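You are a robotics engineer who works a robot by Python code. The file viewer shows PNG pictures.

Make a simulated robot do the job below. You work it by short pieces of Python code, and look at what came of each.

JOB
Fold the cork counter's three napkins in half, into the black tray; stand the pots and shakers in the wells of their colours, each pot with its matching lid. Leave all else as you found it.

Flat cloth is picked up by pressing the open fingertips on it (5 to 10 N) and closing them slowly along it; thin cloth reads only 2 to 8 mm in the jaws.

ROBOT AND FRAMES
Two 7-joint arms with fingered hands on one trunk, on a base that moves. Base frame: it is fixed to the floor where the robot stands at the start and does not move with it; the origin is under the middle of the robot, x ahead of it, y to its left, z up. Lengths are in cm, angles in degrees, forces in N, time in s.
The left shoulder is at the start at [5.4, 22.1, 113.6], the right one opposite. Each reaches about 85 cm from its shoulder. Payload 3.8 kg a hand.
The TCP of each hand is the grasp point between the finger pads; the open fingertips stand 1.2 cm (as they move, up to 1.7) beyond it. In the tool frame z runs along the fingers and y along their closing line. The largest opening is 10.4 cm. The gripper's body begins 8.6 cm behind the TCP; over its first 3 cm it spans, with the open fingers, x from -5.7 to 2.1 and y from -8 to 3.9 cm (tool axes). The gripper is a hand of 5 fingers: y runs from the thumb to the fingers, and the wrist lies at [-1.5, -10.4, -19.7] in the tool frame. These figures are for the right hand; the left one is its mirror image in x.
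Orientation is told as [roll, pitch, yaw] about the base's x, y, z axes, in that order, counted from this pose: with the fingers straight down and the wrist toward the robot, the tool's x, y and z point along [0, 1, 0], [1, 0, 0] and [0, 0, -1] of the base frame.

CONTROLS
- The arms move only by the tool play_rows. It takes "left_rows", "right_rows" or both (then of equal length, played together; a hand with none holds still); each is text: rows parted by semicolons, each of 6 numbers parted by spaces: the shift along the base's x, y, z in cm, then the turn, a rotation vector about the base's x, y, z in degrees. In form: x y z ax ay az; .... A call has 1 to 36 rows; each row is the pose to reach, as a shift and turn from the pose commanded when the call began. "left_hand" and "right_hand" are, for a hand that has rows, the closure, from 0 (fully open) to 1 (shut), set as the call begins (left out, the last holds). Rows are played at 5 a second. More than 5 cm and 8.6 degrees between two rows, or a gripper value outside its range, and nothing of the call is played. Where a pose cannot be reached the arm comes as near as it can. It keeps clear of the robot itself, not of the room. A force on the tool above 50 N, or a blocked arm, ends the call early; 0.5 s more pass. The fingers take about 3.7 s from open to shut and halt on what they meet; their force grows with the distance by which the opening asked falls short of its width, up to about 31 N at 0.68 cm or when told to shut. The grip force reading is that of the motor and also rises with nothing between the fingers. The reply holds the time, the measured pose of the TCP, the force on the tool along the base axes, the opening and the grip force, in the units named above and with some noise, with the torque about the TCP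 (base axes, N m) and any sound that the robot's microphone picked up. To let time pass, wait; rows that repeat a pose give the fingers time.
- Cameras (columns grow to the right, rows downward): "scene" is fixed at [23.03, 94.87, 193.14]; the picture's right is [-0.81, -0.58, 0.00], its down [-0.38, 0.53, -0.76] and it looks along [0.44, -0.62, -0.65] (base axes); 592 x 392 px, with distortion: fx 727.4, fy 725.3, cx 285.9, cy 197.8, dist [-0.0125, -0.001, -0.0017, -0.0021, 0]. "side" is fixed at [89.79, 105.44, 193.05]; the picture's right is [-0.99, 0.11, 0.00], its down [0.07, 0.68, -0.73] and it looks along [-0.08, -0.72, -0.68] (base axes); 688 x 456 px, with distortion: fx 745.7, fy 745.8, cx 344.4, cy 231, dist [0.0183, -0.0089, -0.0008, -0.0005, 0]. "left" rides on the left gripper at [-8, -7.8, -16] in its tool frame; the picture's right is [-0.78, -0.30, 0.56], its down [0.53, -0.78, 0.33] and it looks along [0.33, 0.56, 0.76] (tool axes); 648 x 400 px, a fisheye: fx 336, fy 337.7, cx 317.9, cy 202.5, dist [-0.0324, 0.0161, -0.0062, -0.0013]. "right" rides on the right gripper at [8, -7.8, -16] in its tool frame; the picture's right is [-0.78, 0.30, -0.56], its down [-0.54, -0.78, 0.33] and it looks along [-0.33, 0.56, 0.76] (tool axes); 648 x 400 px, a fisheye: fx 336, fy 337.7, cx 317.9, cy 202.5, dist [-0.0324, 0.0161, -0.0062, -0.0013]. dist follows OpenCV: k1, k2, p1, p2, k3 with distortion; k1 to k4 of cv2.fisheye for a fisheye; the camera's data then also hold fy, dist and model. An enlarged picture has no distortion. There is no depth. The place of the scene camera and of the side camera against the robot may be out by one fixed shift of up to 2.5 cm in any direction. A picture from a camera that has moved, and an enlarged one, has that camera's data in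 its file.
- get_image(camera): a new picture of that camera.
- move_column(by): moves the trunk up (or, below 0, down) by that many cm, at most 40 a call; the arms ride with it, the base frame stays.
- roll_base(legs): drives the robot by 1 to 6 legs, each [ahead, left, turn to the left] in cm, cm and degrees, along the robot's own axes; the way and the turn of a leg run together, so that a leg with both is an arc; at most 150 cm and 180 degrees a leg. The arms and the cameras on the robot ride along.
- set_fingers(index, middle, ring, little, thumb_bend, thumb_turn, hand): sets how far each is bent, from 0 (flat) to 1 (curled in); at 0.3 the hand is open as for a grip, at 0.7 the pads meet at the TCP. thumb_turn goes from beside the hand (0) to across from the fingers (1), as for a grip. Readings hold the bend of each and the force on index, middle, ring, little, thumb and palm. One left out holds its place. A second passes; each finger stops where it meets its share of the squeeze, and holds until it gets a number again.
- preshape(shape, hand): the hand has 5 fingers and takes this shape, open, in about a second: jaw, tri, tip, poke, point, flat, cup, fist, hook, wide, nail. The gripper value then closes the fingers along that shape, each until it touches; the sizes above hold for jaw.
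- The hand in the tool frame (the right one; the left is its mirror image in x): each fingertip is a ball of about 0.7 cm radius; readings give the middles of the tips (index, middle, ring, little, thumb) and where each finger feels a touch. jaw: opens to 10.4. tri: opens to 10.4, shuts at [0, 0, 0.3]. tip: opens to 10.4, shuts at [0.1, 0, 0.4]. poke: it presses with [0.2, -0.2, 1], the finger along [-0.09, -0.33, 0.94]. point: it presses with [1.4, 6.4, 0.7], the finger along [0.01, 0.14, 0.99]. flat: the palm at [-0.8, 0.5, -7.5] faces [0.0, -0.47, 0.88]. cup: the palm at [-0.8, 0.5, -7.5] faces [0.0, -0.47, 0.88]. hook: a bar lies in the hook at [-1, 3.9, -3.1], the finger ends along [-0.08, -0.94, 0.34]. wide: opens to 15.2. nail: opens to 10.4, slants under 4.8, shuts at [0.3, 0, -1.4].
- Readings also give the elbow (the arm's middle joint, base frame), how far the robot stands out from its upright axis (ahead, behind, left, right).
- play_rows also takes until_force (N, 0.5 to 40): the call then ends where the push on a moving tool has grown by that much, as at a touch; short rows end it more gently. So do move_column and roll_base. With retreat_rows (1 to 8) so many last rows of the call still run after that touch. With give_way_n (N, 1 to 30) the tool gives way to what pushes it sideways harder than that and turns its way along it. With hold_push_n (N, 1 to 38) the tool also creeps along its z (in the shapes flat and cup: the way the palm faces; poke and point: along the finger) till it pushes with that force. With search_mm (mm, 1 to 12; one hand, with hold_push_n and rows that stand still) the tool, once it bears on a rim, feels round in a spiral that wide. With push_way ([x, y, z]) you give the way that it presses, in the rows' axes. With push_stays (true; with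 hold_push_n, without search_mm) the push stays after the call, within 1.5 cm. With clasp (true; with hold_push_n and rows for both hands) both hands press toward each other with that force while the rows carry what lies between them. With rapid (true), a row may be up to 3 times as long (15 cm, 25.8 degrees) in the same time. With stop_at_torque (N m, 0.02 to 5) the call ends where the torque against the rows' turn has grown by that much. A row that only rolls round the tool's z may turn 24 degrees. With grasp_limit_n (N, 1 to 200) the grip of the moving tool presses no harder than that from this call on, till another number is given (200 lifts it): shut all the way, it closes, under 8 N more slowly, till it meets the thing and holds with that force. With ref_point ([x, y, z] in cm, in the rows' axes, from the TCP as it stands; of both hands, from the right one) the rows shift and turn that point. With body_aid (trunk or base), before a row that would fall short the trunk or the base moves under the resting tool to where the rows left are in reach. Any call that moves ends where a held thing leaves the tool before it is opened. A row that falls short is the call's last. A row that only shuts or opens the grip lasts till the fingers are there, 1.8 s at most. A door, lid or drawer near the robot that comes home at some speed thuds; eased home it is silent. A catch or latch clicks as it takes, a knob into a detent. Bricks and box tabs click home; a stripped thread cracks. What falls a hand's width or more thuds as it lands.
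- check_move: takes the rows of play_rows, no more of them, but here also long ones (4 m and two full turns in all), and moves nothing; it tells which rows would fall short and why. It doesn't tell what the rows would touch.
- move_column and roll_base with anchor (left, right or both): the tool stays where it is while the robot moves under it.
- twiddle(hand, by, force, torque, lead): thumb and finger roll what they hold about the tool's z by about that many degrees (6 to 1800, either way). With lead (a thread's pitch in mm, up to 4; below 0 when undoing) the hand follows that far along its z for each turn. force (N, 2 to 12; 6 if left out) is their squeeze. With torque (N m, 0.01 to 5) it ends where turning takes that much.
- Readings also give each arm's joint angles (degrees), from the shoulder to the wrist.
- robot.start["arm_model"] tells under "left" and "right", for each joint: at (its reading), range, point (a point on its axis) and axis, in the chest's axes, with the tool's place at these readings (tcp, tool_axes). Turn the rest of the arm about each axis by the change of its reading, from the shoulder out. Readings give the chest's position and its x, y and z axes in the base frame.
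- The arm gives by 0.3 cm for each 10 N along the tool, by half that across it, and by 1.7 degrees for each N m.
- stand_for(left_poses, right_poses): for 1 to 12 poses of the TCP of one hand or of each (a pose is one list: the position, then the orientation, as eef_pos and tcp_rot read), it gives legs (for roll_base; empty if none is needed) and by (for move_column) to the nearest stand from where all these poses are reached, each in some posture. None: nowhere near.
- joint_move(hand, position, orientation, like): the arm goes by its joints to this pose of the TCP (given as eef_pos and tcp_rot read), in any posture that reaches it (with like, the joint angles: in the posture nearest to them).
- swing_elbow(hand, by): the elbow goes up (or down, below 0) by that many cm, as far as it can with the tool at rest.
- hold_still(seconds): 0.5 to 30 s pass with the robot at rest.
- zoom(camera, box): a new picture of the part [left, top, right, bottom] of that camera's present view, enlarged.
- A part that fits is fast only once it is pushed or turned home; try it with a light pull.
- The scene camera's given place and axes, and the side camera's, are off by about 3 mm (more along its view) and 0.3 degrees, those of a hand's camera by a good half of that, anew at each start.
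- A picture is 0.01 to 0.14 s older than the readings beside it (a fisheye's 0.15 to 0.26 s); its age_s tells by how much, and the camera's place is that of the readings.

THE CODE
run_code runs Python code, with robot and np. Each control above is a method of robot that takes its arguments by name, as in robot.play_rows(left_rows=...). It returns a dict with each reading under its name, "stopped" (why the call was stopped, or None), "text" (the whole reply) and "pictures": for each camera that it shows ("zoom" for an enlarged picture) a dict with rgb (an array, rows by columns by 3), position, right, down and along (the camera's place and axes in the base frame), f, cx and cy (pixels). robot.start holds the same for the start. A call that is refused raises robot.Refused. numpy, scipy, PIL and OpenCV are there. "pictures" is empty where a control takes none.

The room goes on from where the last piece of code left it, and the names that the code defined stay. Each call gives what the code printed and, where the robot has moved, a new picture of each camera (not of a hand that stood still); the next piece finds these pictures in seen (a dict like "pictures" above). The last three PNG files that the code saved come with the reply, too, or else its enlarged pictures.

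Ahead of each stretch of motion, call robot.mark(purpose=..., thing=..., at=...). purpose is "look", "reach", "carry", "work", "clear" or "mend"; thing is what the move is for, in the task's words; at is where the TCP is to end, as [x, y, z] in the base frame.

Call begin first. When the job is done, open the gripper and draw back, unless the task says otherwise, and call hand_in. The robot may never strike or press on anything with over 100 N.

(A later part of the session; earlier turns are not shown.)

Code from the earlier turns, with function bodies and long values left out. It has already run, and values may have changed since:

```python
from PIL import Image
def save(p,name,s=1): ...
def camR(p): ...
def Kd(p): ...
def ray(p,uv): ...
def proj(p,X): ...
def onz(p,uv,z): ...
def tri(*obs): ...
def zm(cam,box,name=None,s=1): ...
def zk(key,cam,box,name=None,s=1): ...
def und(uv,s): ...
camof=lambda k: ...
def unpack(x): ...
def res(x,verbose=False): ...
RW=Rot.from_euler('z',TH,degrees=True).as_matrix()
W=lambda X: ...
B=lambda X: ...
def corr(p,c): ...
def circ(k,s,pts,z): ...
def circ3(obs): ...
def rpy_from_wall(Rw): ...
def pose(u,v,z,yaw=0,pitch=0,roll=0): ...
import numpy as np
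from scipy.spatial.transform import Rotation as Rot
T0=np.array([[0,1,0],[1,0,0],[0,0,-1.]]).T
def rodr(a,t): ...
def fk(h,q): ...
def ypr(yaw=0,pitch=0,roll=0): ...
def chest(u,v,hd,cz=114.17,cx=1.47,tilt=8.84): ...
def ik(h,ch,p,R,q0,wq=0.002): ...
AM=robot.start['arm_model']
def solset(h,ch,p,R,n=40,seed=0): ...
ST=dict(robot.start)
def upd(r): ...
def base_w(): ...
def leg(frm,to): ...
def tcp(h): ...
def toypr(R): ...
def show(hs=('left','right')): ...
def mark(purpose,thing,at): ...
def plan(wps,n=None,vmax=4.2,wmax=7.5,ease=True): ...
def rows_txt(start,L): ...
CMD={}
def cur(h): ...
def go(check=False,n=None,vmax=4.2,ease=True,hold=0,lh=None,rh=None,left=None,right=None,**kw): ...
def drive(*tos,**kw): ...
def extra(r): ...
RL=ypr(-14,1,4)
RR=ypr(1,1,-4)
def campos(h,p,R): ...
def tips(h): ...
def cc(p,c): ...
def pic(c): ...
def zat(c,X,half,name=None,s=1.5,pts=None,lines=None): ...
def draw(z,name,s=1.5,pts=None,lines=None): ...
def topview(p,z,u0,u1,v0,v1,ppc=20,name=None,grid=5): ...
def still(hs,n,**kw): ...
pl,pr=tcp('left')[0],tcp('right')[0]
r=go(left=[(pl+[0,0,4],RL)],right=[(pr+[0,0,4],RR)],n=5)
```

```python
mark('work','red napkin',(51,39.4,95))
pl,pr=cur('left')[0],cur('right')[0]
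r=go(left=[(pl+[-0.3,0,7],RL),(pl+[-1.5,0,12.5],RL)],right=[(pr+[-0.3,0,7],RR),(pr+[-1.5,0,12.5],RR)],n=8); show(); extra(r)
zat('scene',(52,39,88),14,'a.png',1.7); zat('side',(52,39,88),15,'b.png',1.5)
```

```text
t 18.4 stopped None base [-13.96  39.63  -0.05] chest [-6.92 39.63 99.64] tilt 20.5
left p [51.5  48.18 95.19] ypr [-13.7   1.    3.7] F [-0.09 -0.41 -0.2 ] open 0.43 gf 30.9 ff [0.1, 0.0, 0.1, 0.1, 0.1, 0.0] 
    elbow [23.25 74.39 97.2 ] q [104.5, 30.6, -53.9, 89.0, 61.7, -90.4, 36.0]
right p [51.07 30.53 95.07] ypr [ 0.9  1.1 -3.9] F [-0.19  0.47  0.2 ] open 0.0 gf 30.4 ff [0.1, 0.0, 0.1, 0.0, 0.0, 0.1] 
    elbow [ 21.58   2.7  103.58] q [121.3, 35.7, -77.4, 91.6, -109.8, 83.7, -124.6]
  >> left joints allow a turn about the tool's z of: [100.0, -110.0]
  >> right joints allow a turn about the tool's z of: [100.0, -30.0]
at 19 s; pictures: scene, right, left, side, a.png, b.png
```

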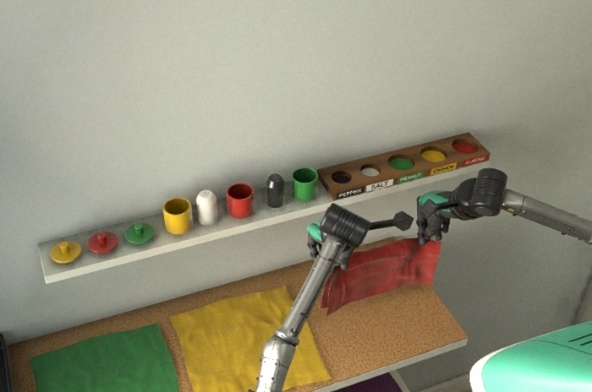

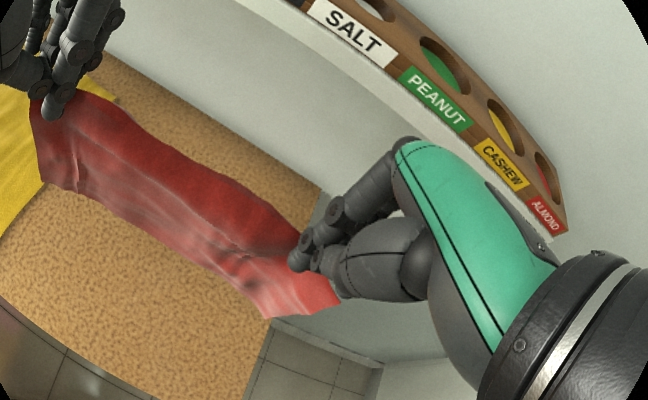

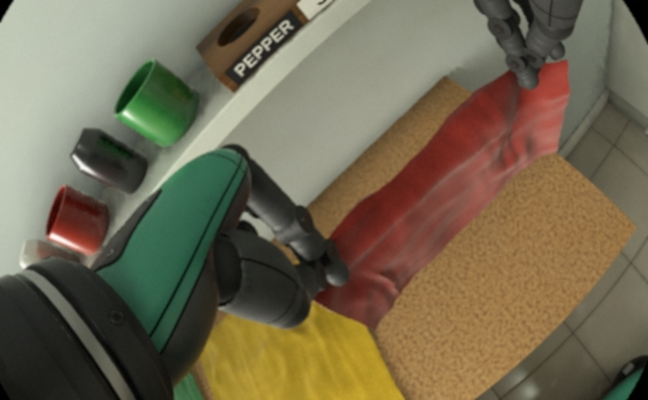

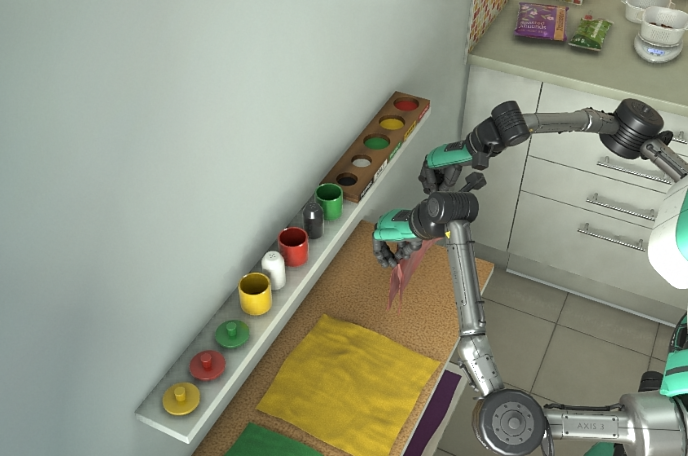

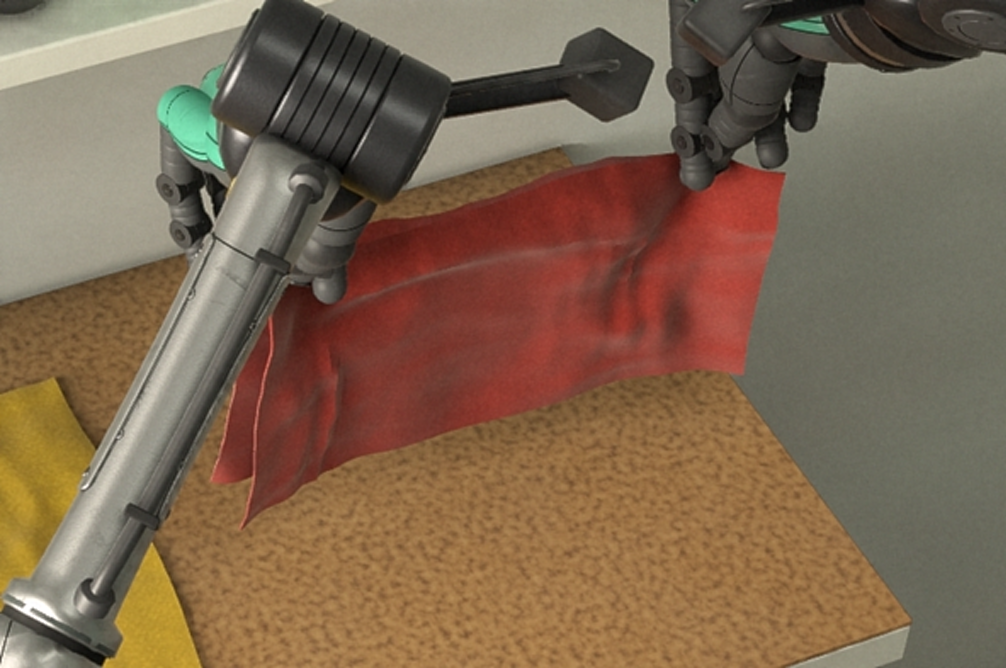

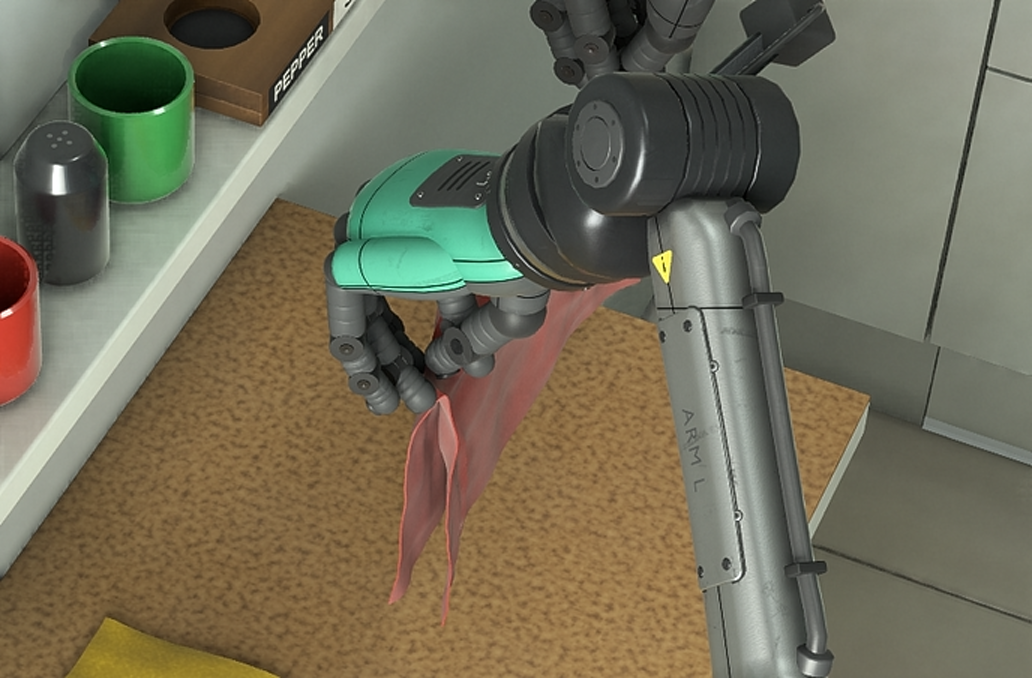

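```python
za=zat('scene',(52,39,88),14); zb=zat('side',(52,39,88),15)
print('FL',tri((za,und((243,528),1.7)),(zb,und((444,627),1.5))),'BL',tri((za,und((211,483),1.7)),(zb,und((389,604),1.5))))
print('top',tri((za,und((268,312),1.7)),(zb,und((441,394),1.5))))
BOX={'wall':(70,90,-60,160,0,250),'shelf':(61.2,70,10.6,99,100.1,101.8),'rack':(61.5,69.4,10.9,45.55,101.8,103.5),
 'pots':(62.5,67.7,47.5,77,101.8,108),'lids':(62.4,67.6,79,97.3,101.8,104.5),'counter':(39,70,25.5,149,76,78),'table':(-62,38.5,94,160,66,76),
 'brL':(63,70,90,98,95,100.1),'brR':(63,70,12,20,95,100.1),
 'trayN':(40.2,69.8,110.5,111.2,78,82),'trayF':(40.2,69.8,128.7,129.4,78,82),'trayFr':(40.2,40.9,110.5,129.4,78,82),'trayB':(69.1,69.8,110.5,129.4,78,82)}
def handsph(h,p,R,op=0):
    g=op/2+0.7; S=[]
    for x,z in((0.6,0.35),(-1.1,0.35),(-2.75,0),(-4.25,-1.2)):
        S+=[(x,g,z,0.75),(x,0.75*g+1.4,z-1.9,0.85),(x*1.05,0.5*g+2.9,z-4.2,0.95),(x*1.08,2.9,-7.8,1.15)]
    for y,z in((1.5,-8.8),(-1,-10.6),(-3.5,-12.5)):
        for x in(0.4,-1.7,-3.8): S.append((x,y,z,1.9))
    S+=[(0,-g,0.25,0.75),(0,-0.8*g-1.4,-1.5,0.95),(0,-0.4*g-3,-4.2,1.3),(0,-3.3,-7.5,1.8),(-1.5,-7,-15.3,3.8),(-1.5,-10.4,-19.7,5.0),(8.4,-8.5,-17,2.1),(4,-8.5,-16.8,1)]
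    S=np.array(S,float)
    if h=='left': S[:,0]*=-1
    return np.c_[np.array(p)+S[:,:3]@(R@T0).T,S[:,3]]
def armsph(P):
    S=[np.r_[P[3],6.0]]+[np.r_[P[4]+(P[5]-P[4])*t,3.0] for t in np.linspace(0,0.85,6)]+[np.r_[P[1]+(P[3]-P[1])*t,4.5] for t in(0.4,0.7)]
    return np.array(S)
def clear(S,skip=()):
    out={}
    for k,b in BOX.items():
        if k in skip: continue
        lo=np.array(b[0::2]);hi=np.array(b[1::2])
        d=np.linalg.norm(np.maximum(np.maximum(lo-S[:,:3],S[:,:3]-hi),0),axis=1)-S[:,3]
        out[k]=(d.min(),int(d.argmin()))
    k=min(out,key=lambda k:out[k][0]); return round(float(out[k][0]),1),k,out[k][1]
def pair(A,Bq):
    d=np.linalg.norm(A[:,None,:3]-Bq[None,:,:3],axis=2)-A[:,None,3]-Bq[None,:,3]; i=np.unravel_index(d.argmin(),d.shape); return round(float(d.min()),1),tuple(map(int,i))
def chest_now():
    return W(ST['chest position']),RW.T@np.array(ST['chest axes']).T
def moved(X,b0,b1):
    Rz=Rot.from_euler('z',b1[2]-b0[2],degrees=True).as_matrix()
    return (np.array(X)-[b0[0],b0[1],0])@Rz.T+[b1[0],b1[1],0],Rz
def arc(b0,b1,n=10):
    a,l,t=leg(np.array(b0,float),b1); out=[]; b=np.array(b0,float); m=20
    for i in range(n*m):
        hd=np.radians(b[2]+t/n/m/2); b=b+np.array([a*np.cos(hd)-l*np.sin(hd),a*np.sin(hd)+l*np.cos(hd),t])/n/m
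        if i%m==m-1: out.append(b.copy())
    return out
def robsph(state=None,op=0):
    cp,cR=chest_now(); S={}
    for h in('left','right'):
        if state: p,R,P=state[h]
        else: p,R=tcp(h); P=fk(h,ST[h+'_joint angles'])[2]@cR.T+cp
        S[h]=np.r_[handsph(h,p,R,op),armsph(P)]
    return S
def bodysph(b):
    S=np.array([(18,y,z,3.5) for y in(-11,0,11) for z in(42,60,68,75)],float)
    return np.c_[moved(S[:,:3],(0,0,0),b)[0],S[:,3]]
def test_drive(*tos,S=None,b0=None,op=0):
    S=S or robsph(op=op); b0=base_w() if b0 is None else np.array(b0,float); b=b0
    for t in tos:
        best={}
        for bb in arc(b,t):
            for h in S:
                c=clear(np.c_[moved(S[h][:,:3],b0,bb)[0],S[h][:,3]]); best[h]=min(best.get(h,(99,)),c)
            best['body']=min(best.get('body',(99,)),clear(bodysph(bb)))
        print(t,best); b=np.array(t,float)
def sim(wps,b=None,op=0,q=None,verbose=True,skip=(),every=1):
    "wps: hand-> list of (p,R) after the present pose; b: base stand"
    b0=base_w(); b=b0 if b is None else np.array(b,float); cp,cR=chest_now(); cp,Rz=moved(cp,b0,b); ch=(cp,Rz@cR)
    qq={h:np.array((q or {}).get(h,ST[h+'_joint angles']),float) for h in wps}
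    def startpose(h):
        x,Rx,_,_=fk(h,qq[h]); return (ch[0]+ch[1]@x,ch[1]@Rx@T0.T)
    out=plan({h:[startpose(h)]+[(np.array(p,float),R) for p,R in w] for h,w in wps.items()},vmax=2.5)
    n=len(list(out.values())[0]); state={}
    for i in range(n):
        S={};txt=''
        for h in wps:
            p,R=out[h][i]; qq[h],e,P=ik(h,ch,p,R,qq[h]); state[h]=(p,R,P)
            Hs=handsph(h,p,R,op); As=armsph(P); S[h]=np.r_[Hs,As]
            txt+=' %s %s e%.1f H%s A%s el%s|'%(h[0],p.round(0),e,clear(Hs,skip),clear(As,skip),P[3].round(0))
        if verbose and (i%every==0 or i==n-1): print(txt,pair(S['left'],S['right']) if len(S)>1 else '')
    if verbose: print({h:qq[h].round(0) for h in qq})
    return qq,state
T=(4.5,64,65)
test_drive((-14,52,38),T)
uL,uR=46.2,63.8
LA,RA=ypr(66,0,6),ypr(78,0,10)
LB,RB=ypr(66,10,6),ypr(78,10,12)
_=sim({'left':[((uL,113,95),LA),((uL,113.3,91),LA),((uL,119,87.5),ypr(66,5,6)),((uL,126.5,81.5),LB)],'right':[((uR,113,95),RA),((uR,113.3,91),RA),((uR,119,87.5),ypr(78,5,11)),((uR,126.5,81.5),RB)]},b=T)
```

```text
FL (array([49.77, 51.67, 83.3 ]), [0.09, 0.09]) BL (array([52.14, 52.05, 83.83]), [0.01, 0.01])
top (array([50.98, 50.36, 94.98]), [0.36, 0.36])
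(-14, 52, 38) {'left': (5.2, 'shelf', 14), 'right': (3.7, 'shelf', 14), 'body': (18.7, 'table', 10)}
(4.5, 64, 65) {'left': (14.7, 'trayN', 0), 'right': (2.5, 'shelf', 33), 'body': (5.5, 'table', 10)}
 l [ 25. 126.  95.] e0.0 H(18.1, 'table', 4) A(15.4, 'table', 0) el[-11. 112.  97.]| r [ 41. 119.  95.] e0.0 H(12.1, 'trayFr', 0) A(2.1, 'shelf', 0) el[ 53.  80. 104.]| (1.2, (31, 31))
 l [ 27. 125.  95.] e0.0 H(16.9, 'trayFr', 0) A(15.7, 'table', 0) el[ -9. 112.  98.]| r [ 43. 118.  95.] e0.0 H(12.3, 'trayFr', 0) A(1.4, 'shelf', 0) el[ 54.  79. 103.]| (0.8, (31, 31))
 l [ 30. 123.  95.] e0.0 H(15.4, 'trayFr', 0) A(16.0, 'table', 0) el[ -7. 112.  98.]| r [ 46. 117.  95.] e0.0 H(12.9, 'trayFr', 0) A(0.7, 'shelf', 0) el[ 55.  78. 103.]| (0.4, (31, 31))
 l [ 32. 122.  95.] e0.0 H(14.2, 'trayFr', 0) A(16.4, 'table', 0) el[ -5. 112.  98.]| r [ 48. 117.  95.] e0.0 H(13.0, 'trayN', 25) A(0.1, 'shelf', 0) el[ 55.  77. 103.]| (0.2, (31, 31))
 l [ 34. 121.  95.] e0.0 H(13.3, 'trayFr', 0) A(16.8, 'table', 0) el[ -3. 111.  99.]| r [ 51. 116.  95.] e0.0 H(12.8, 'trayN', 25) A(-0.3, 'shelf', 0) el[ 56.  76. 103.]| (0.1, (31, 31))
 l [ 36. 119.  95.] e0.0 H(12.7, 'trayFr', 0) A(17.3, 'table', 0) el[ -1. 111.  99.]| r [ 53. 116.  95.] e0.0 H(11.4, 'wall', 15) A(-0.7, 'shelf', 0) el[ 56.  75. 103.]| (0.1, (31, 31))
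 l [ 38. 118.  95.] e0.0 H(12.3, 'trayFr', 0) A(17.7, 'table', 0) el[  0. 110. 100.]| r [ 55. 115.  95.] e0.0 H(9.7, 'wall', 15) A(-0.9, 'shelf', 0) el[ 56.  75. 103.]| (0.2, (31, 31))
 l [ 39. 117.  95.] e0.0 H(12.2, 'trayFr', 4) A(18.1, 'table', 0) el[  2. 109. 100.]| r [ 56. 115.  95.] e0.0 H(8.1, 'wall', 14) A(-1.1, 'shelf', 0) el[ 56.  74. 103.]| (0.3, (31, 31))
 l [ 41. 116.  95.] e0.0 H(12.0, 'trayFr', 4) A(18.4, 'table', 0) el[  3. 109. 100.]| r [ 58. 114.  95.] e0.0 H(6.7, 'wall', 14) A(-1.3, 'shelf', 0) el[ 57.  74. 103.]| (0.5, (31, 31))
 l [ 42. 116.  95.] e0.0 H(12.0, 'trayFr', 4) A(18.8, 'table', 0) el[  4. 108. 101.]| r [ 59. 114.  95.] e0.0 H(5.4, 'wall', 14) A(-1.4, 'shelf', 0) el[ 57.  73. 102.]| (0.7, (31, 31))
 l [ 43. 115.  95.] e0.0 H(12.1, 'trayFr', 4) A(18.9, 'table', 7) el[  5. 107. 101.]| r [ 60. 114.  95.] e0.0 H(4.2, 'wall', 14) A(-1.5, 'shelf', 0) el[ 57.  73. 102.]| (0.9, (31, 31))
 l [ 44. 114.  95.] e0.0 H(12.2, 'trayFr', 8) A(19.0, 'table', 7) el[  6. 107. 101.]| r [ 62. 113.  95.] e0.0 H(3.3, 'wall', 14) A(-1.6, 'shelf', 0) el[ 57.  73. 102.]| (1.0, (31, 31))
 l [ 45. 114.  95.] e0.0 H(12.2, 'trayFr', 8) A(19.1, 'table', 7) el[  7. 106. 102.]| r [ 62. 113.  95.] e0.0 H(2.5, 'wall', 14) A(-1.6, 'shelf', 0) el[ 57.  73. 102.]| (1.2, (31, 31))
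 l [ 45. 113.  95.] e0.0 H(12.2, 'trayN', 25) A(19.2, 'table', 7) el[  8. 106. 102.]| r [ 63. 113.  95.] e0.0 H(1.9, 'wall', 14) A(-1.6, 'shelf', 0) el[ 57.  73. 102.]| (1.3, (31, 31))
 l [ 46. 113.  95.] e0.0 H(12.1, 'trayN', 25) A(19.3, 'table', 7) el[  8. 105. 102.]| r [ 63. 113.  95.] e0.2 H(1.5, 'wall', 14) A(-1.6, 'shelf', 0) el[ 57.  73. 103.]| (1.4, (31, 31))
 l [ 46. 113.  95.] e0.0 H(12.1, 'trayN', 25) A(19.3, 'table', 7) el[  8. 105. 102.]| r [ 64. 113.  95.] e0.3 H(1.2, 'wall', 14) A(-1.5, 'shelf', 0) el[ 57.  72. 103.]| (1.4, (31, 31))
 l [ 46. 113.  95.] e0.0 H(11.9, 'trayN', 25) A(19.3, 'table', 7) el[  8. 105. 102.]| r [ 64. 113.  95.] e0.3 H(1.2, 'wall', 14) A(-1.4, 'shelf', 0) el[ 57.  72. 103.]| (1.4, (31, 31))
 l [ 46. 113.  93.] e0.0 H(10.4, 'trayN', 25) A(18.9, 'table', 0) el[  8. 105. 101.]| r [ 64. 113.  93.] e0.0 H(1.2, 'wall', 14) A(-1.7, 'shelf', 0) el[ 57.  72. 103.]| (1.4, (31, 31))
 l [ 46. 113.  91.] e0.0 H(8.4, 'trayN', 25) A(17.7, 'table', 0) el[  8. 106. 100.]| r [ 64. 113.  91.] e0.0 H(1.2, 'wall', 14) A(-2.0, 'shelf', 0) el[ 57.  72. 102.]| (1.4, (31, 31))
 l [ 46. 114.  90.] e0.0 H(7.4, 'trayN', 25) A(17.1, 'table', 0) el[  7. 106.  99.]| r [ 64. 114.  90.] e0.0 H(1.2, 'wall', 14) A(-2.0, 'shelf', 0) el[ 57.  72. 102.]| (1.4, (31, 31))
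 l [ 46. 115.  89.] e0.0 H(7.0, 'trayFr', 8) A(16.7, 'table', 0) el[  7. 106.  99.]| r [ 64. 115.  89.] e0.0 H(1.3, 'wall', 14) A(-1.8, 'shelf', 0) el[ 57.  73. 102.]| (1.4, (31, 31))
 l [ 46. 117.  89.] e0.0 H(6.3, 'trayFr', 8) A(16.3, 'table', 0) el[  7. 107.  98.]| r [ 64. 117.  89.] e0.0 H(1.4, 'wall', 14) A(-1.5, 'shelf', 0) el[ 57.  74. 101.]| (1.5, (31, 31))
 l [ 46. 119.  88.] e0.0 H(5.6, 'trayFr', 8) A(15.9, 'table', 0) el[  6. 107.  98.]| r [ 64. 119.  88.] e0.0 H(1.4, 'wall', 14) A(-1.2, 'shelf', 0) el[ 56.  75. 101.]| (1.5, (31, 31))
 l [ 46. 120.  87.] e0.0 H(4.8, 'trayFr', 8) A(15.5, 'table', 0) el[  6. 107.  97.]| r [ 64. 120.  87.] e0.0 H(1.5, 'wall', 14) A(-0.8, 'shelf', 0) el[ 56.  76. 101.]| (1.5, (31, 31))
 l [ 46. 121.  86.] e0.0 H(4.1, 'trayFr', 8) A(15.0, 'table', 0) el[  6. 107.  97.]| r [ 64. 121.  86.] e0.0 H(1.5, 'wall', 12) A(-0.6, 'shelf', 2) el[ 56.  77. 100.]| (1.5, (31, 31))
 l [ 46. 122.  85.] e0.0 H(3.3, 'trayFr', 12) A(14.6, 'table', 0) el[  6. 107.  97.]| r [ 64. 122.  85.] e0.0 H(1.5, 'wall', 12) A(-0.5, 'shelf', 4) el[ 55.  78. 100.]| (1.6, (31, 31))
 l [ 46. 124.  84.] e0.0 H(2.4, 'trayFr', 12) A(14.2, 'table', 0) el[  6. 107.  96.]| r [ 64. 124.  84.] e0.0 H(1.5, 'wall', 12) A(-0.1, 'shelf', 3) el[55. 79. 99.]| (1.6, (31, 31))
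 l [ 46. 125.  83.] e0.0 H(1.3, 'trayF', 8) A(13.7, 'table', 0) el[  6. 107.  96.]| r [ 64. 125.  83.] e0.0 H(1.5, 'wall', 12) A(0.2, 'shelf', 3) el[54. 80. 99.]| (1.6, (31, 31))
 l [ 46. 126.  82.] e0.0 H(0.2, 'trayF', 12) A(13.4, 'table', 0) el[  6. 107.  95.]| r [ 64. 126.  82.] e0.0 H(1.1, 'trayF', 1) A(0.6, 'shelf', 3) el[54. 81. 98.]| (1.6, (31, 31))
 l [ 46. 126.  82.] e0.0 H(-0.4, 'trayF', 12) A(13.2, 'table', 0) el[  6. 107.  95.]| r [ 64. 126.  82.] e0.0 H(0.4, 'trayF', 1) A(0.9, 'shelf', 3) el[53. 81. 98.]| (1.6, (31, 31))
{'left': array([103.,  -5., -75.,  52.,  37., -68.,  64.]), 'right': array([ 110.,   36.,  -88.,   57., -110.,   47., -170.])}
at 20 s; pictures: 106_zoom.png, 108_zoom.png
```

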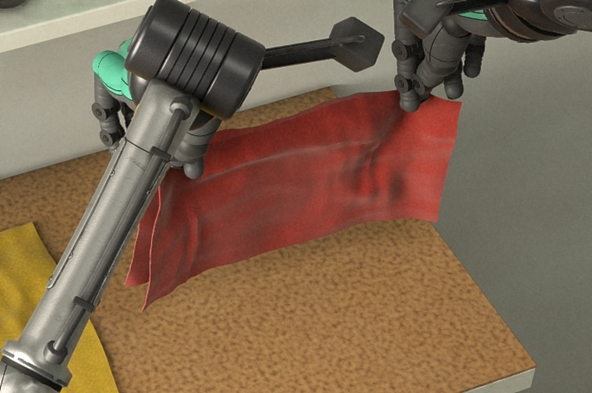

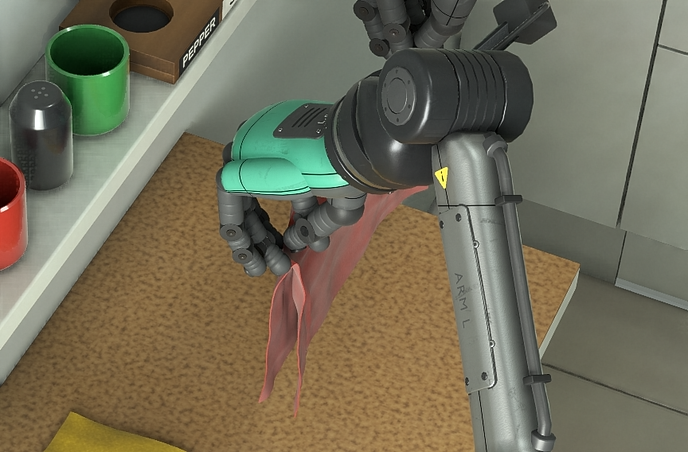

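```python
def swing(h,ch,p,R,q,dz):
    "move along the null space until the elbow has risen by dz"
    q,e,P=ik(h,ch,p,R,q); z0=P[3][2]; lo,hi=np.array(AM[h]['range']).T
    for i in range(200):
        if (P[3][2]-z0)*np.sign(dz)>=abs(dz): break
        x,Rx,Pc,A=fk(h,q); J=np.r_[np.cross(A,x-Pc).T,A.T*20]; nv=np.linalg.svd(J)[2][-1]
        dzn=(ch[1]@(fk(h,q+nv)[2][3]-Pc[3]))[2]
        q2=q+nv*np.sign(dzn*dz)*2
        if (q2<lo+1).any() or (q2>hi-1).any(): break
        q,e,P=ik(h,ch,p,R,q2)
    return q,P
def chat(b):
    cp,cR=chest_now(); cp,Rz=moved(cp,base_w(),b); return cp,Rz@cR
for T in [(4.5,64,65),(2,66,58),(0,66,55)]:
  ch=chat(T)
  for yaw,lean in ((78,10),(65,12),(55,12)):
    for dz in(-14,-8,0,8,14):
        q,e,P=ik('right',ch,(63.5,113,91),ypr(yaw,0,lean),[112,40,-85,72,-108,60,-150])
        if dz: q,P=swing('right',ch,(63.5,113,91),ypr(yaw,0,lean),q,dz)
        c1=clear(armsph(P))
        q2,e2,P2=ik('right',ch,(63.5,126,81.5),ypr(yaw,10,lean),q)
        print(T,yaw,dz,P[3].round(0),c1,q.round(0),'| e%.1f'%e2,P2[3].round(0),clear(armsph(P2)),q2[[3,6]].round(0))
```

```text
(4.5, 64, 65) 78 -14 [57. 72. 99.] (-2.0, 'shelf', 0) [ 110.   55.  -69.   82. -110.   76. -171.] | e0.2 [54. 81. 97.] (1.0, 'shelf', 3) [  58. -171.]
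(4.5, 64, 65) 78 -8 [57. 72. 99.] (-2.0, 'shelf', 0) [ 110.   55.  -69.   82. -110.   76. -171.] | e0.2 [54. 81. 97.] (1.0, 'shelf', 3) [  58. -171.]
(4.5, 64, 65) 78 0 [ 57.  72. 102.] (-2.1, 'shelf', 0) [ 120.   56.  -84.   82. -103.   71. -169.] | e0.0 [54. 80. 98.] (0.6, 'shelf', 3) [  58. -170.]
(4.5, 64, 65) 78 8 [ 55.  71. 110.] (1.4, 'pots', 0) [ 150.   51. -127.   82.  -83.   55. -168.] | e0.0 [ 52.  81. 105.] (1.0, 'shelf', 3) [  58. -168.]
(4.5, 64, 65) 78 14 [ 53.  71. 114.] (4.9, 'pots', 0) [ 160.   44. -145.   82.  -70.   46. -171.] | e0.0 [ 51.  82. 107.] (1.9, 'shelf', 3) [  58. -171.]
(4.5, 64, 65) 65 -14 [53. 79. 90.] (1.8, 'shelf', 3) [  86.   36.  -27.   83. -147.   98. -171.] | e0.0 [49. 84. 89.] (4.9, 'counter', 0) [  60. -169.]
(4.5, 64, 65) 65 -8 [56. 76. 94.] (0.4, 'shelf', 1) [  95.   45.  -45.   83. -133.   91. -163.] | e0.0 [51. 83. 92.] (5.3, 'shelf', 3) [  60. -162.]
(4.5, 64, 65) 65 0 [ 57.  73. 103.] (-1.6, 'shelf', 0) [ 123.   53.  -87.   83. -112.   76. -153.] | e0.0 [53. 82. 99.] (2.5, 'shelf', 0) [  60. -149.]
(4.5, 64, 65) 65 8 [ 55.  72. 111.] (2.3, 'pots', 0) [ 150.   48. -128.   83.  -92.   60. -150.] | e0.0 [ 51.  83. 105.] (3.6, 'shelf', 3) [  60. -142.]
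(4.5, 64, 65) 65 14 [ 52.  72. 115.] (6.2, 'pots', 0) [ 160.   40. -145.   83.  -81.   51. -150.] | e0.0 [ 49.  83. 108.] (4.9, 'shelf', 3) [  60. -141.]
(4.5, 64, 65) 55 -14 [51. 81. 89.] (3.6, 'shelf', 4) [  84.   28.  -21.   82. -161.  104. -168.] | e0.0 [48. 85. 90.] (5.8, 'counter', 0) [  57. -157.]
(4.5, 64, 65) 55 -8 [55. 77. 95.] (1.0, 'shelf', 1) [  97.   44.  -49.   82. -137.   95. -153.] | e0.0 [50. 84. 92.] (6.5, 'shelf', 3) [  57. -150.]
(4.5, 64, 65) 55 0 [ 56.  74. 103.] (-1.1, 'shelf', 0) [ 124.   51.  -89.   82. -115.   81. -143.] | e0.0 [52. 83. 99.] (3.6, 'shelf', 0) [  57. -138.]
(4.5, 64, 65) 55 8 [ 54.  73. 111.] (3.2, 'pots', 0) [ 151.   44. -129.   82.  -95.   65. -138.] | e0.0 [ 50.  84. 106.] (5.5, 'shelf', 2) [  57. -130.]
(4.5, 64, 65) 55 14 [ 51.  74. 115.] (7.1, 'pots', 0) [ 159.   37. -145.   82.  -84.   56. -138.] | e0.0 [ 48.  85. 108.] (6.9, 'shelf', 3) [  57. -129.]
(2, 66, 58) 78 -14 [ 54.  71. 104.] (1.6, 'shelf', 0) [ 127.   47.  -94.   74.  -95.   65. -171.] | e2.8 [ 49.  81. 100.] (2.1, 'shelf', 3) [  46. -171.]
(2, 66, 58) 78 -8 [ 54.  71. 104.] (1.6, 'shelf', 0) [ 127.   47.  -94.   74.  -95.   65. -171.] | e2.8 [ 49.  81. 100.] (2.1, 'shelf', 3) [  46. -171.]
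(2, 66, 58) 78 0 [ 54.  71. 104.] (1.2, 'shelf', 0) [ 124.   47.  -90.   74.  -98.   66. -171.] | e2.8 [ 50.  81. 100.] (2.1, 'shelf', 3) [  46. -171.]
(2, 66, 58) 78 8 [ 54.  71. 106.] (2.7, 'shelf', 0) [ 133.   46. -104.   74.  -90.   61. -171.] | e2.8 [ 49.  81. 101.] (2.2, 'shelf', 3) [  46. -171.]
(2, 66, 58) 78 14 [ 54.  71. 106.] (2.7, 'shelf', 0) [ 133.   46. -104.   74.  -90.   61. -171.] | e2.8 [ 49.  81. 101.] (2.2, 'shelf', 3) [  46. -171.]
(2, 66, 58) 65 -14 [52. 77. 93.] (2.5, 'shelf', 3) [  94.   33.  -39.   76. -140.   92. -171.] | e0.0 [47. 84. 92.] (7.1, 'shelf', 3) [  49. -170.]
(2, 66, 58) 65 -8 [53. 76. 95.] (2.2, 'shelf', 2) [  98.   36.  -47.   76. -134.   89. -168.] | e0.0 [47. 83. 93.] (6.4, 'shelf', 3) [  49. -168.]
(2, 66, 58) 65 0 [ 54.  73. 103.] (1.4, 'shelf', 0) [ 122.   44.  -87.   76. -110.   73. -158.] | e0.0 [49. 82. 99.] (4.4, 'shelf', 3) [  49. -157.]
(2, 66, 58) 65 8 [ 51.  72. 111.] (5.7, 'pots', 0) [ 147.   39. -126.   76.  -86.   56. -155.] | e0.0 [ 47.  83. 104.] (5.2, 'shelf', 3) [  49. -152.]
(2, 66, 58) 65 14 [ 48.  73. 115.] (7.2, 'lids', 6) [ 156.   30. -146.   76.  -70.   46. -158.] | e0.0 [ 46.  84. 106.] (6.4, 'shelf', 3) [  49. -154.]
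(2, 66, 58) 55 -14 [49. 81. 90.] (4.5, 'shelf', 4) [  88.   21.  -24.   75. -161.   99. -170.] | e0.0 [45. 85. 92.] (7.5, 'counter', 0) [  46. -161.]
(2, 66, 58) 55 -8 [52. 77. 95.] (3.0, 'shelf', 2) [  99.   34.  -49.   75. -139.   92. -158.] | e0.0 [46. 84. 93.] (7.8, 'shelf', 3) [  46. -155.]
(2, 66, 58) 55 0 [ 53.  74. 103.] (2.0, 'shelf', 0) [ 123.   42.  -88.   75. -114.   78. -147.] | e0.0 [48. 84. 99.] (6.2, 'shelf', 3) [  46. -144.]
(2, 66, 58) 55 8 [ 51.  73. 112.] (6.3, 'pots', 0) [ 146.   36. -127.   75.  -90.   61. -143.] | e0.0 [ 46.  84. 104.] (7.1, 'shelf', 3) [  46. -139.]
(2, 66, 58) 55 14 [ 47.  74. 116.] (8.4, 'lids', 5) [ 156.   28. -146.   75.  -74.   51. -145.] | e0.0 [ 44.  85. 106.] (8.4, 'shelf', 3) [  46. -139.]
(0, 66, 55) 78 -14 [ 51.  72. 105.] (3.5, 'lids', 4) [ 127.   40.  -97.   65.  -91.   62. -171.] | e8.3 [44. 84. 99.] (4.3, 'shelf', 4) [  27. -171.]
(0, 66, 55) 78 -8 [ 51.  72. 105.] (3.5, 'lids', 4) [ 127.   40.  -97.   65.  -91.   62. -171.] | e8.3 [44. 84. 99.] (4.3, 'shelf', 4) [  27. -171.]
(0, 66, 55) 78 0 [ 51.  72. 104.] (3.4, 'lids', 4) [ 126.   40.  -94.   65.  -93.   64. -171.] | e8.3 [44. 84. 99.] (4.3, 'shelf', 4) [  27. -171.]
(0, 66, 55) 78 8 [ 51.  72. 105.] (3.6, 'lids', 5) [ 128.   40.  -98.   65.  -90.   62. -171.] | e8.3 [44. 84. 99.] (4.3, 'shelf', 4) [  27. -171.]
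(0, 66, 55) 78 14 [ 51.  72. 105.] (3.6, 'lids', 5) [ 128.   40.  -98.   65.  -90.   62. -171.] | e8.3 [44. 84. 99.] (4.3, 'shelf', 4) [  27. -171.]
(0, 66, 55) 65 -14 [50. 76. 96.] (3.5, 'shelf', 3) [ 102.   32.  -51.   67. -132.   85. -171.] | e0.2 [44. 84. 96.] (7.2, 'shelf', 3) [  33. -171.]
(0, 66, 55) 65 -8 [50. 76. 96.] (3.5, 'shelf', 3) [ 102.   32.  -51.   67. -132.   85. -171.] | e0.2 [44. 84. 96.] (7.2, 'shelf', 3) [  33. -171.]
(0, 66, 55) 65 0 [ 51.  73. 103.] (4.2, 'shelf', 0) [ 121.   38.  -86.   68. -109.   71. -163.] | e0.0 [44. 84. 98.] (6.6, 'shelf', 3) [  33. -167.]
(0, 66, 55) 65 8 [ 48.  73. 111.] (6.6, 'lids', 5) [ 144.   32. -127.   67.  -80.   54. -161.] | e0.0 [ 43.  84. 102.] (7.0, 'shelf', 3) [  33. -166.]
(0, 66, 55) 65 14 [ 46.  74. 115.] (7.4, 'lids', 6) [ 152.   25. -146.   67.  -62.   45. -165.] | e0.0 [ 42.  85. 103.] (7.8, 'shelf', 4) [  33. -168.]
(0, 66, 55) 55 -14 [47. 80. 92.] (5.2, 'shelf', 4) [  93.   20.  -30.   66. -158.   94. -171.] | e0.0 [41. 86. 95.] (10.4, 'shelf', 3) [  29. -166.]
(0, 66, 55) 55 -8 [49. 77. 96.] (4.5, 'shelf', 3) [ 100.   28.  -47.   66. -142.   90. -163.] | e0.0 [42. 86. 96.] (9.6, 'shelf', 3) [  29. -162.]
(0, 66, 55) 55 0 [ 51.  74. 104.] (4.8, 'shelf', 0) [ 122.   36.  -88.   66. -113.   75. -152.] | e0.0 [43. 85. 99.] (8.6, 'shelf', 3) [  29. -155.]
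(0, 66, 55) 55 8 [ 48.  74. 112.] (7.7, 'lids', 5) [ 145.   29. -129.   66.  -84.   58. -149.] | e0.0 [ 42.  85. 102.] (9.2, 'shelf', 3) [  29. -152.]
(0, 66, 55) 55 14 [ 45.  75. 115.] (8.8, 'lids', 6) [ 152.   22. -145.   66.  -69.   50. -151.] | e0.0 [ 41.  86. 103.] (9.8, 'shelf', 3) [  29. -153.]
at 20 s; pictures: none, as the robot has not moved
```

```python
T=(1.3,65.5,59)
test_drive((-14,52,36),T)
uL,uR=46.0,63.6
LA,RA=ypr(58,0,6),ypr(64,0,11)
LB,RB=ypr(58,10,6),ypr(64,10,12)
_=sim({'left':[((uL,113.3,95.5),LA),((uL,113.5,91),LA),((uL,119,87.5),ypr(58,5,6)),((uL,125.3,81.5),LB)],'right':[((uR,113.3,95.5),RA),((uR,113.5,91),RA),((uR,119,87.5),ypr(64,5,11)),((uR,125.3,81.5),RB)]},b=T,every=2)
```

```text
(-14, 52, 36) {'left': (5.1, 'shelf', 14), 'right': (3.7, 'shelf', 14), 'body': (19.0, 'table', 10)}
(1.3, 65.5, 59) {'left': (13.8, 'trayN', 0), 'right': (4.2, 'shelf', 33), 'body': (3.9, 'table', 10)}
 l [ 29. 125.  95.] e0.0 H(16.0, 'trayFr', 0) A(15.4, 'table', 0) el[ -8. 115.  97.]| r [ 44. 116.  95.] e0.0 H(12.4, 'trayFr', 0) A(4.0, 'shelf', 0) el[ 51.  77. 104.]| (1.0, (31, 31))
 l [ 33. 122.  95.] e0.0 H(13.8, 'trayFr', 0) A(16.2, 'table', 0) el[ -5. 115.  98.]| r [ 49. 116.  95.] e0.0 H(12.8, 'trayN', 25) A(3.4, 'shelf', 0) el[ 52.  75. 104.]| (0.3, (31, 31))
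 l [ 37. 119.  95.] e0.0 H(12.6, 'trayFr', 0) A(17.1, 'table', 0) el[ -1. 113.  99.]| r [ 53. 115.  95.] e0.0 H(10.5, 'wall', 14) A(3.0, 'shelf', 0) el[ 52.  75. 104.]| (1.0, (31, 31))
 l [ 41. 117.  95.] e0.0 H(12.3, 'trayFr', 4) A(18.0, 'table', 0) el[  2. 112. 100.]| r [ 57. 114.  95.] e0.0 H(6.8, 'wall', 14) A(2.9, 'shelf', 0) el[ 52.  74. 104.]| (2.2, (31, 31))
 l [ 43. 115.  95.] e0.0 H(12.4, 'trayFr', 4) A(18.7, 'table', 0) el[  5. 110. 101.]| r [ 60. 114.  95.] e0.0 H(3.9, 'wall', 14) A(2.9, 'shelf', 0) el[ 53.  74. 104.]| (3.2, (22, 31))
 l [ 45. 114.  95.] e0.0 H(12.7, 'trayFr', 8) A(19.0, 'table', 7) el[  7. 109. 101.]| r [ 63. 113.  95.] e0.0 H(2.0, 'wall', 14) A(3.0, 'shelf', 0) el[ 52.  74. 104.]| (2.8, (22, 31))
 l [ 46. 113.  95.] e0.0 H(12.6, 'trayN', 25) A(19.1, 'table', 7) el[  7. 108. 102.]| r [ 64. 113.  95.] e0.0 H(1.1, 'wall', 14) A(3.0, 'shelf', 0) el[ 52.  74. 104.]| (2.7, (22, 31))
 l [ 46. 113.  94.] e0.0 H(10.9, 'trayN', 25) A(18.6, 'table', 0) el[  7. 108. 101.]| r [ 64. 113.  94.] e0.0 H(1.0, 'wall', 14) A(2.6, 'shelf', 0) el[ 53.  74. 103.]| (2.7, (22, 31))
 l [ 46. 114.  90.] e0.0 H(7.6, 'trayN', 25) A(16.6, 'table', 0) el[  6. 109.  99.]| r [ 64. 114.  90.] e0.0 H(1.0, 'wall', 14) A(2.2, 'shelf', 0) el[ 53.  74. 102.]| (2.7, (22, 31))
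 l [ 46. 117.  89.] e0.0 H(6.3, 'trayFr', 8) A(15.6, 'table', 0) el[  6. 110.  98.]| r [ 64. 117.  89.] e0.0 H(1.2, 'wall', 14) A(2.7, 'shelf', 1) el[ 52.  76. 101.]| (2.7, (22, 31))
 l [ 46. 120.  87.] e0.0 H(4.7, 'trayFr', 8) A(14.5, 'table', 0) el[  5. 110.  97.]| r [ 64. 120.  87.] e0.0 H(1.3, 'wall', 14) A(2.8, 'shelf', 4) el[ 51.  78. 100.]| (2.6, (19, 31))
 l [ 46. 123.  84.] e0.0 H(2.9, 'trayFr', 12) A(13.4, 'table', 0) el[  4. 110.  95.]| r [ 64. 123.  84.] e0.0 H(1.5, 'wall', 14) A(3.5, 'shelf', 4) el[50. 80. 99.]| (2.4, (19, 31))
 l [ 46. 125.  82.] e0.0 H(0.8, 'trayF', 12) A(12.4, 'table', 0) el[  4. 111.  94.]| r [ 64. 125.  82.] e0.0 H(1.6, 'wall', 14) A(4.3, 'shelf', 3) el[49. 81. 98.]| (2.2, (19, 31))
 l [ 46. 125.  82.] e0.0 H(0.0, 'trayF', 12) A(12.1, 'table', 0) el[  4. 111.  94.]| r [ 64. 125.  82.] e0.0 H(1.1, 'trayF', 1) A(4.6, 'shelf', 3) el[49. 82. 98.]| (2.2, (19, 31))
{'left': array([101.,   4., -73.,  62.,  37., -69.,  61.]), 'right': array([ 109.,   26.,  -85.,   50., -122.,   52., -157.])}
at 20 s; pictures: none, as the robot has not moved
```

```python
mark('carry','red napkin',(54.8,125.3,81.5))
r=drive((-14,52,36),T); show(); extra(r)
zr=zat('right',(55,120,80),22,'a.png',1.5); zl=zat('left',(55,120,80),22,'b.png',1.5)
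```

```text
t 24.3 stopped None base [ 0.76 65.5  59.65] chest [ 4.63 71.81 99.63] tilt 20.6
left p [ 26.69 126.59  95.09] ypr [46.   0.9  3.7] F [ 0.28 -0.06  0.1 ] open 0.43 gf 31.0 ff [0.1, 0.0, 0.0, 0.0, 0.0, 0.0] 
    elbow [-10.25 115.4   97.2 ] q [104.4, 30.6, -54.0, 89.0, 61.7, -90.4, 36.0]
right p [ 41.68 117.34  95.02] ypr [60.6  1.  -3.9] F [-0.25 -0.16  0.4 ] open 0.0 gf 31.1 ff [0.0, 0.0, 0.0, 0.0, 0.0, 0.0] 
    elbow [ 50.83  77.76 103.59] q [121.3, 35.7, -77.4, 91.6, -109.8, 83.7, -124.5]
at 25 s; pictures: scene, right, left, side, a.png, b.png
```

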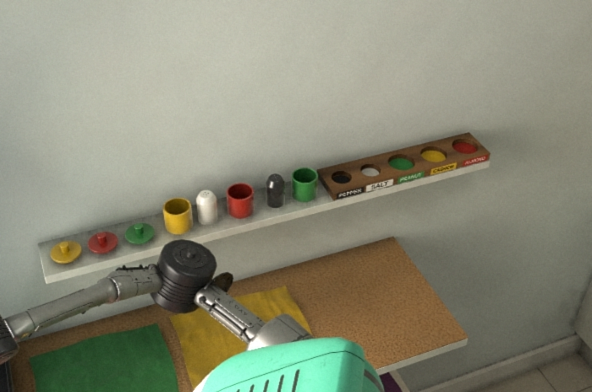

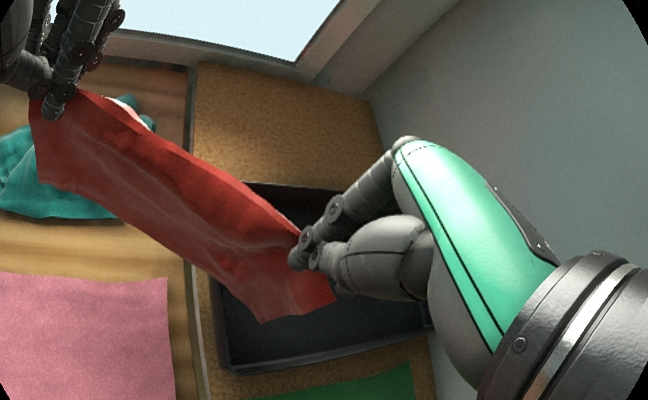

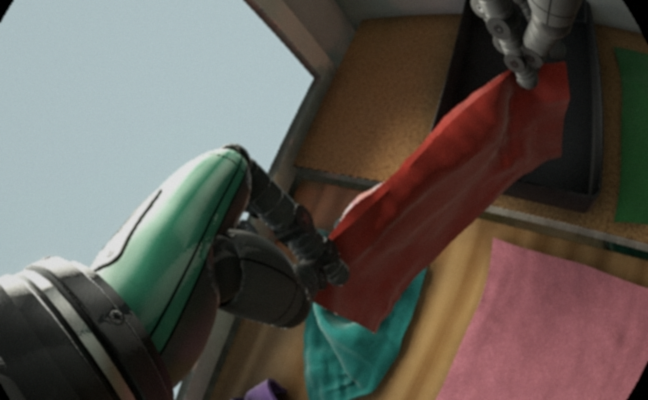

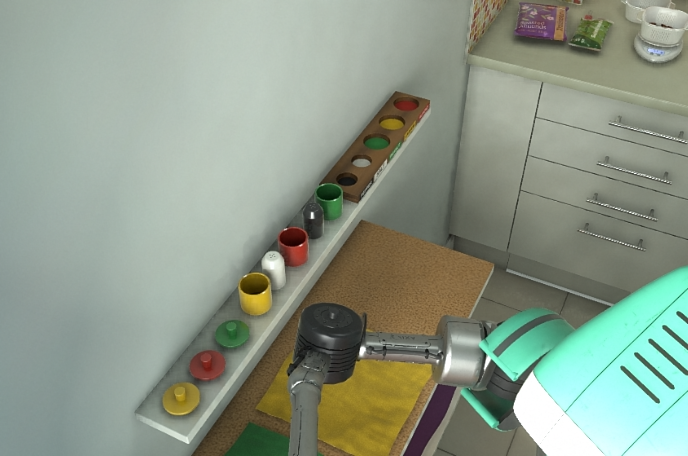

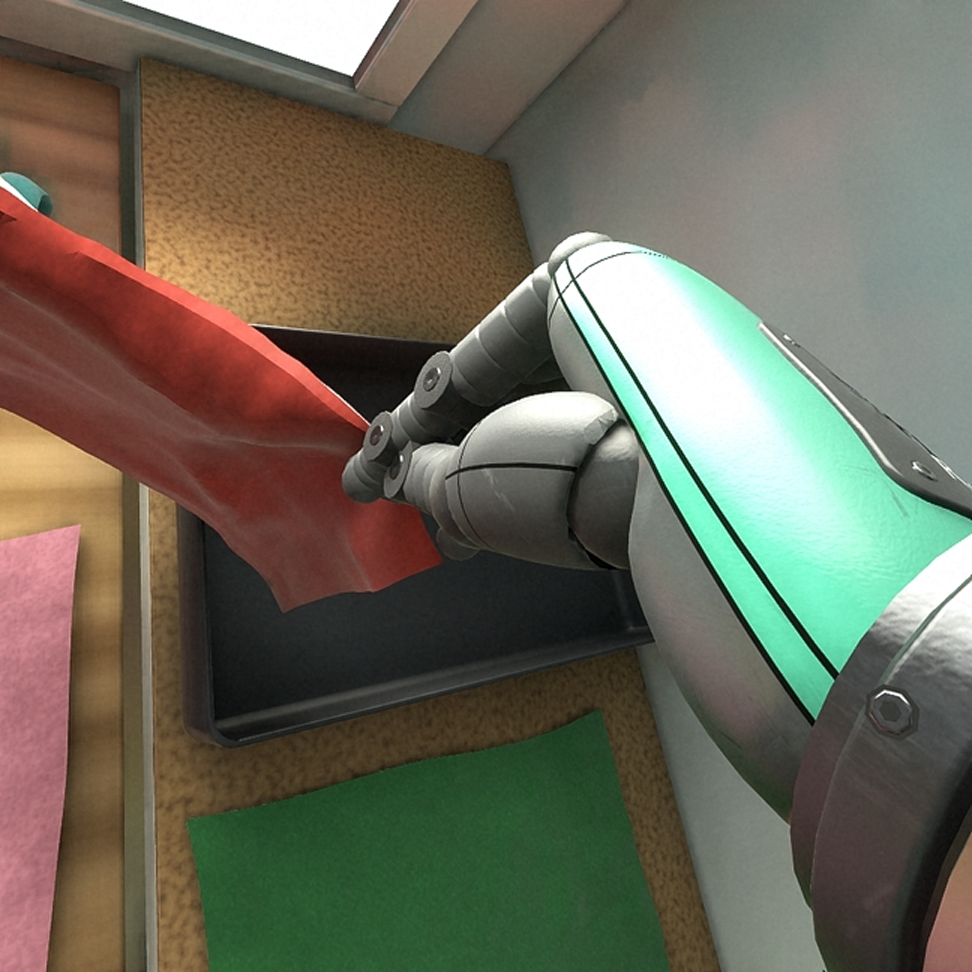

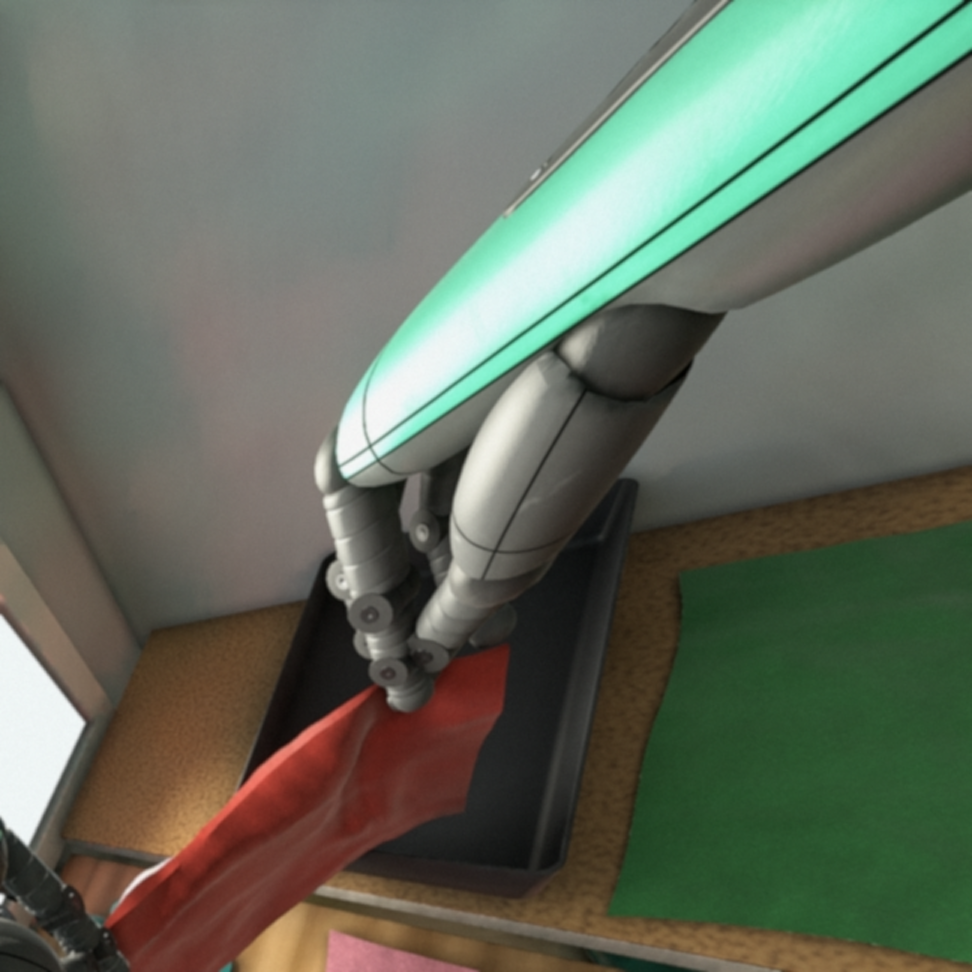

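```python
print('rim corner',tri((zr,und((228,742),1.5)),(zl,und((558,868),1.5))))
print('gFL',tri((zr,und((188,819),1.5)),(zl,und((607,916),1.5))),'gBL',tri((zr,und((598,711),1.5)),(zl,und((680,573),1.5))))
print('counterBL',tri((zr,und((507,162),1.5)),(zl,und((152,631),1.5))))
def bright(im,g=0.55): return (255*(im/255.)**g).astype(np.uint8)
pR,pL=pic('right'),pic('left')
Image.fromarray(bright(np.hstack([topview(p,82,36,73,104,135,18) for p in(pL,pR)]))).save('a.png')
Image.fromarray(bright(np.hstack([topview(p,78,36,73,104,135,18) for p in(pL,pR)]))).save('b.png')
cp,cR=chest_now(); P=fk('right',ST['right_joint angles'])[2]@cR.T+cp
th=np.linspace(0,6.29,40); 
zat('side',P[3],20,'c.png',1.5,pts=P,lines=[P[3]+6*np.c_[np.cos(th),np.sin(th),0*th]])
```

```text
rim corner (array([ 40.05, 110.4 ,  83.15]), [0.1, 0.1])
gFL (array([ 39.28, 107.64,  79.68]), [0.12, 0.12]) gBL (array([ 63.61, 106.75,  79.21]), [0.2, 0.2])
counterBL (array([ 68.1 , 148.4 ,  79.32]), [0.08, 0.08])
at 27 s; pictures: a.png, b.png, c.png
```

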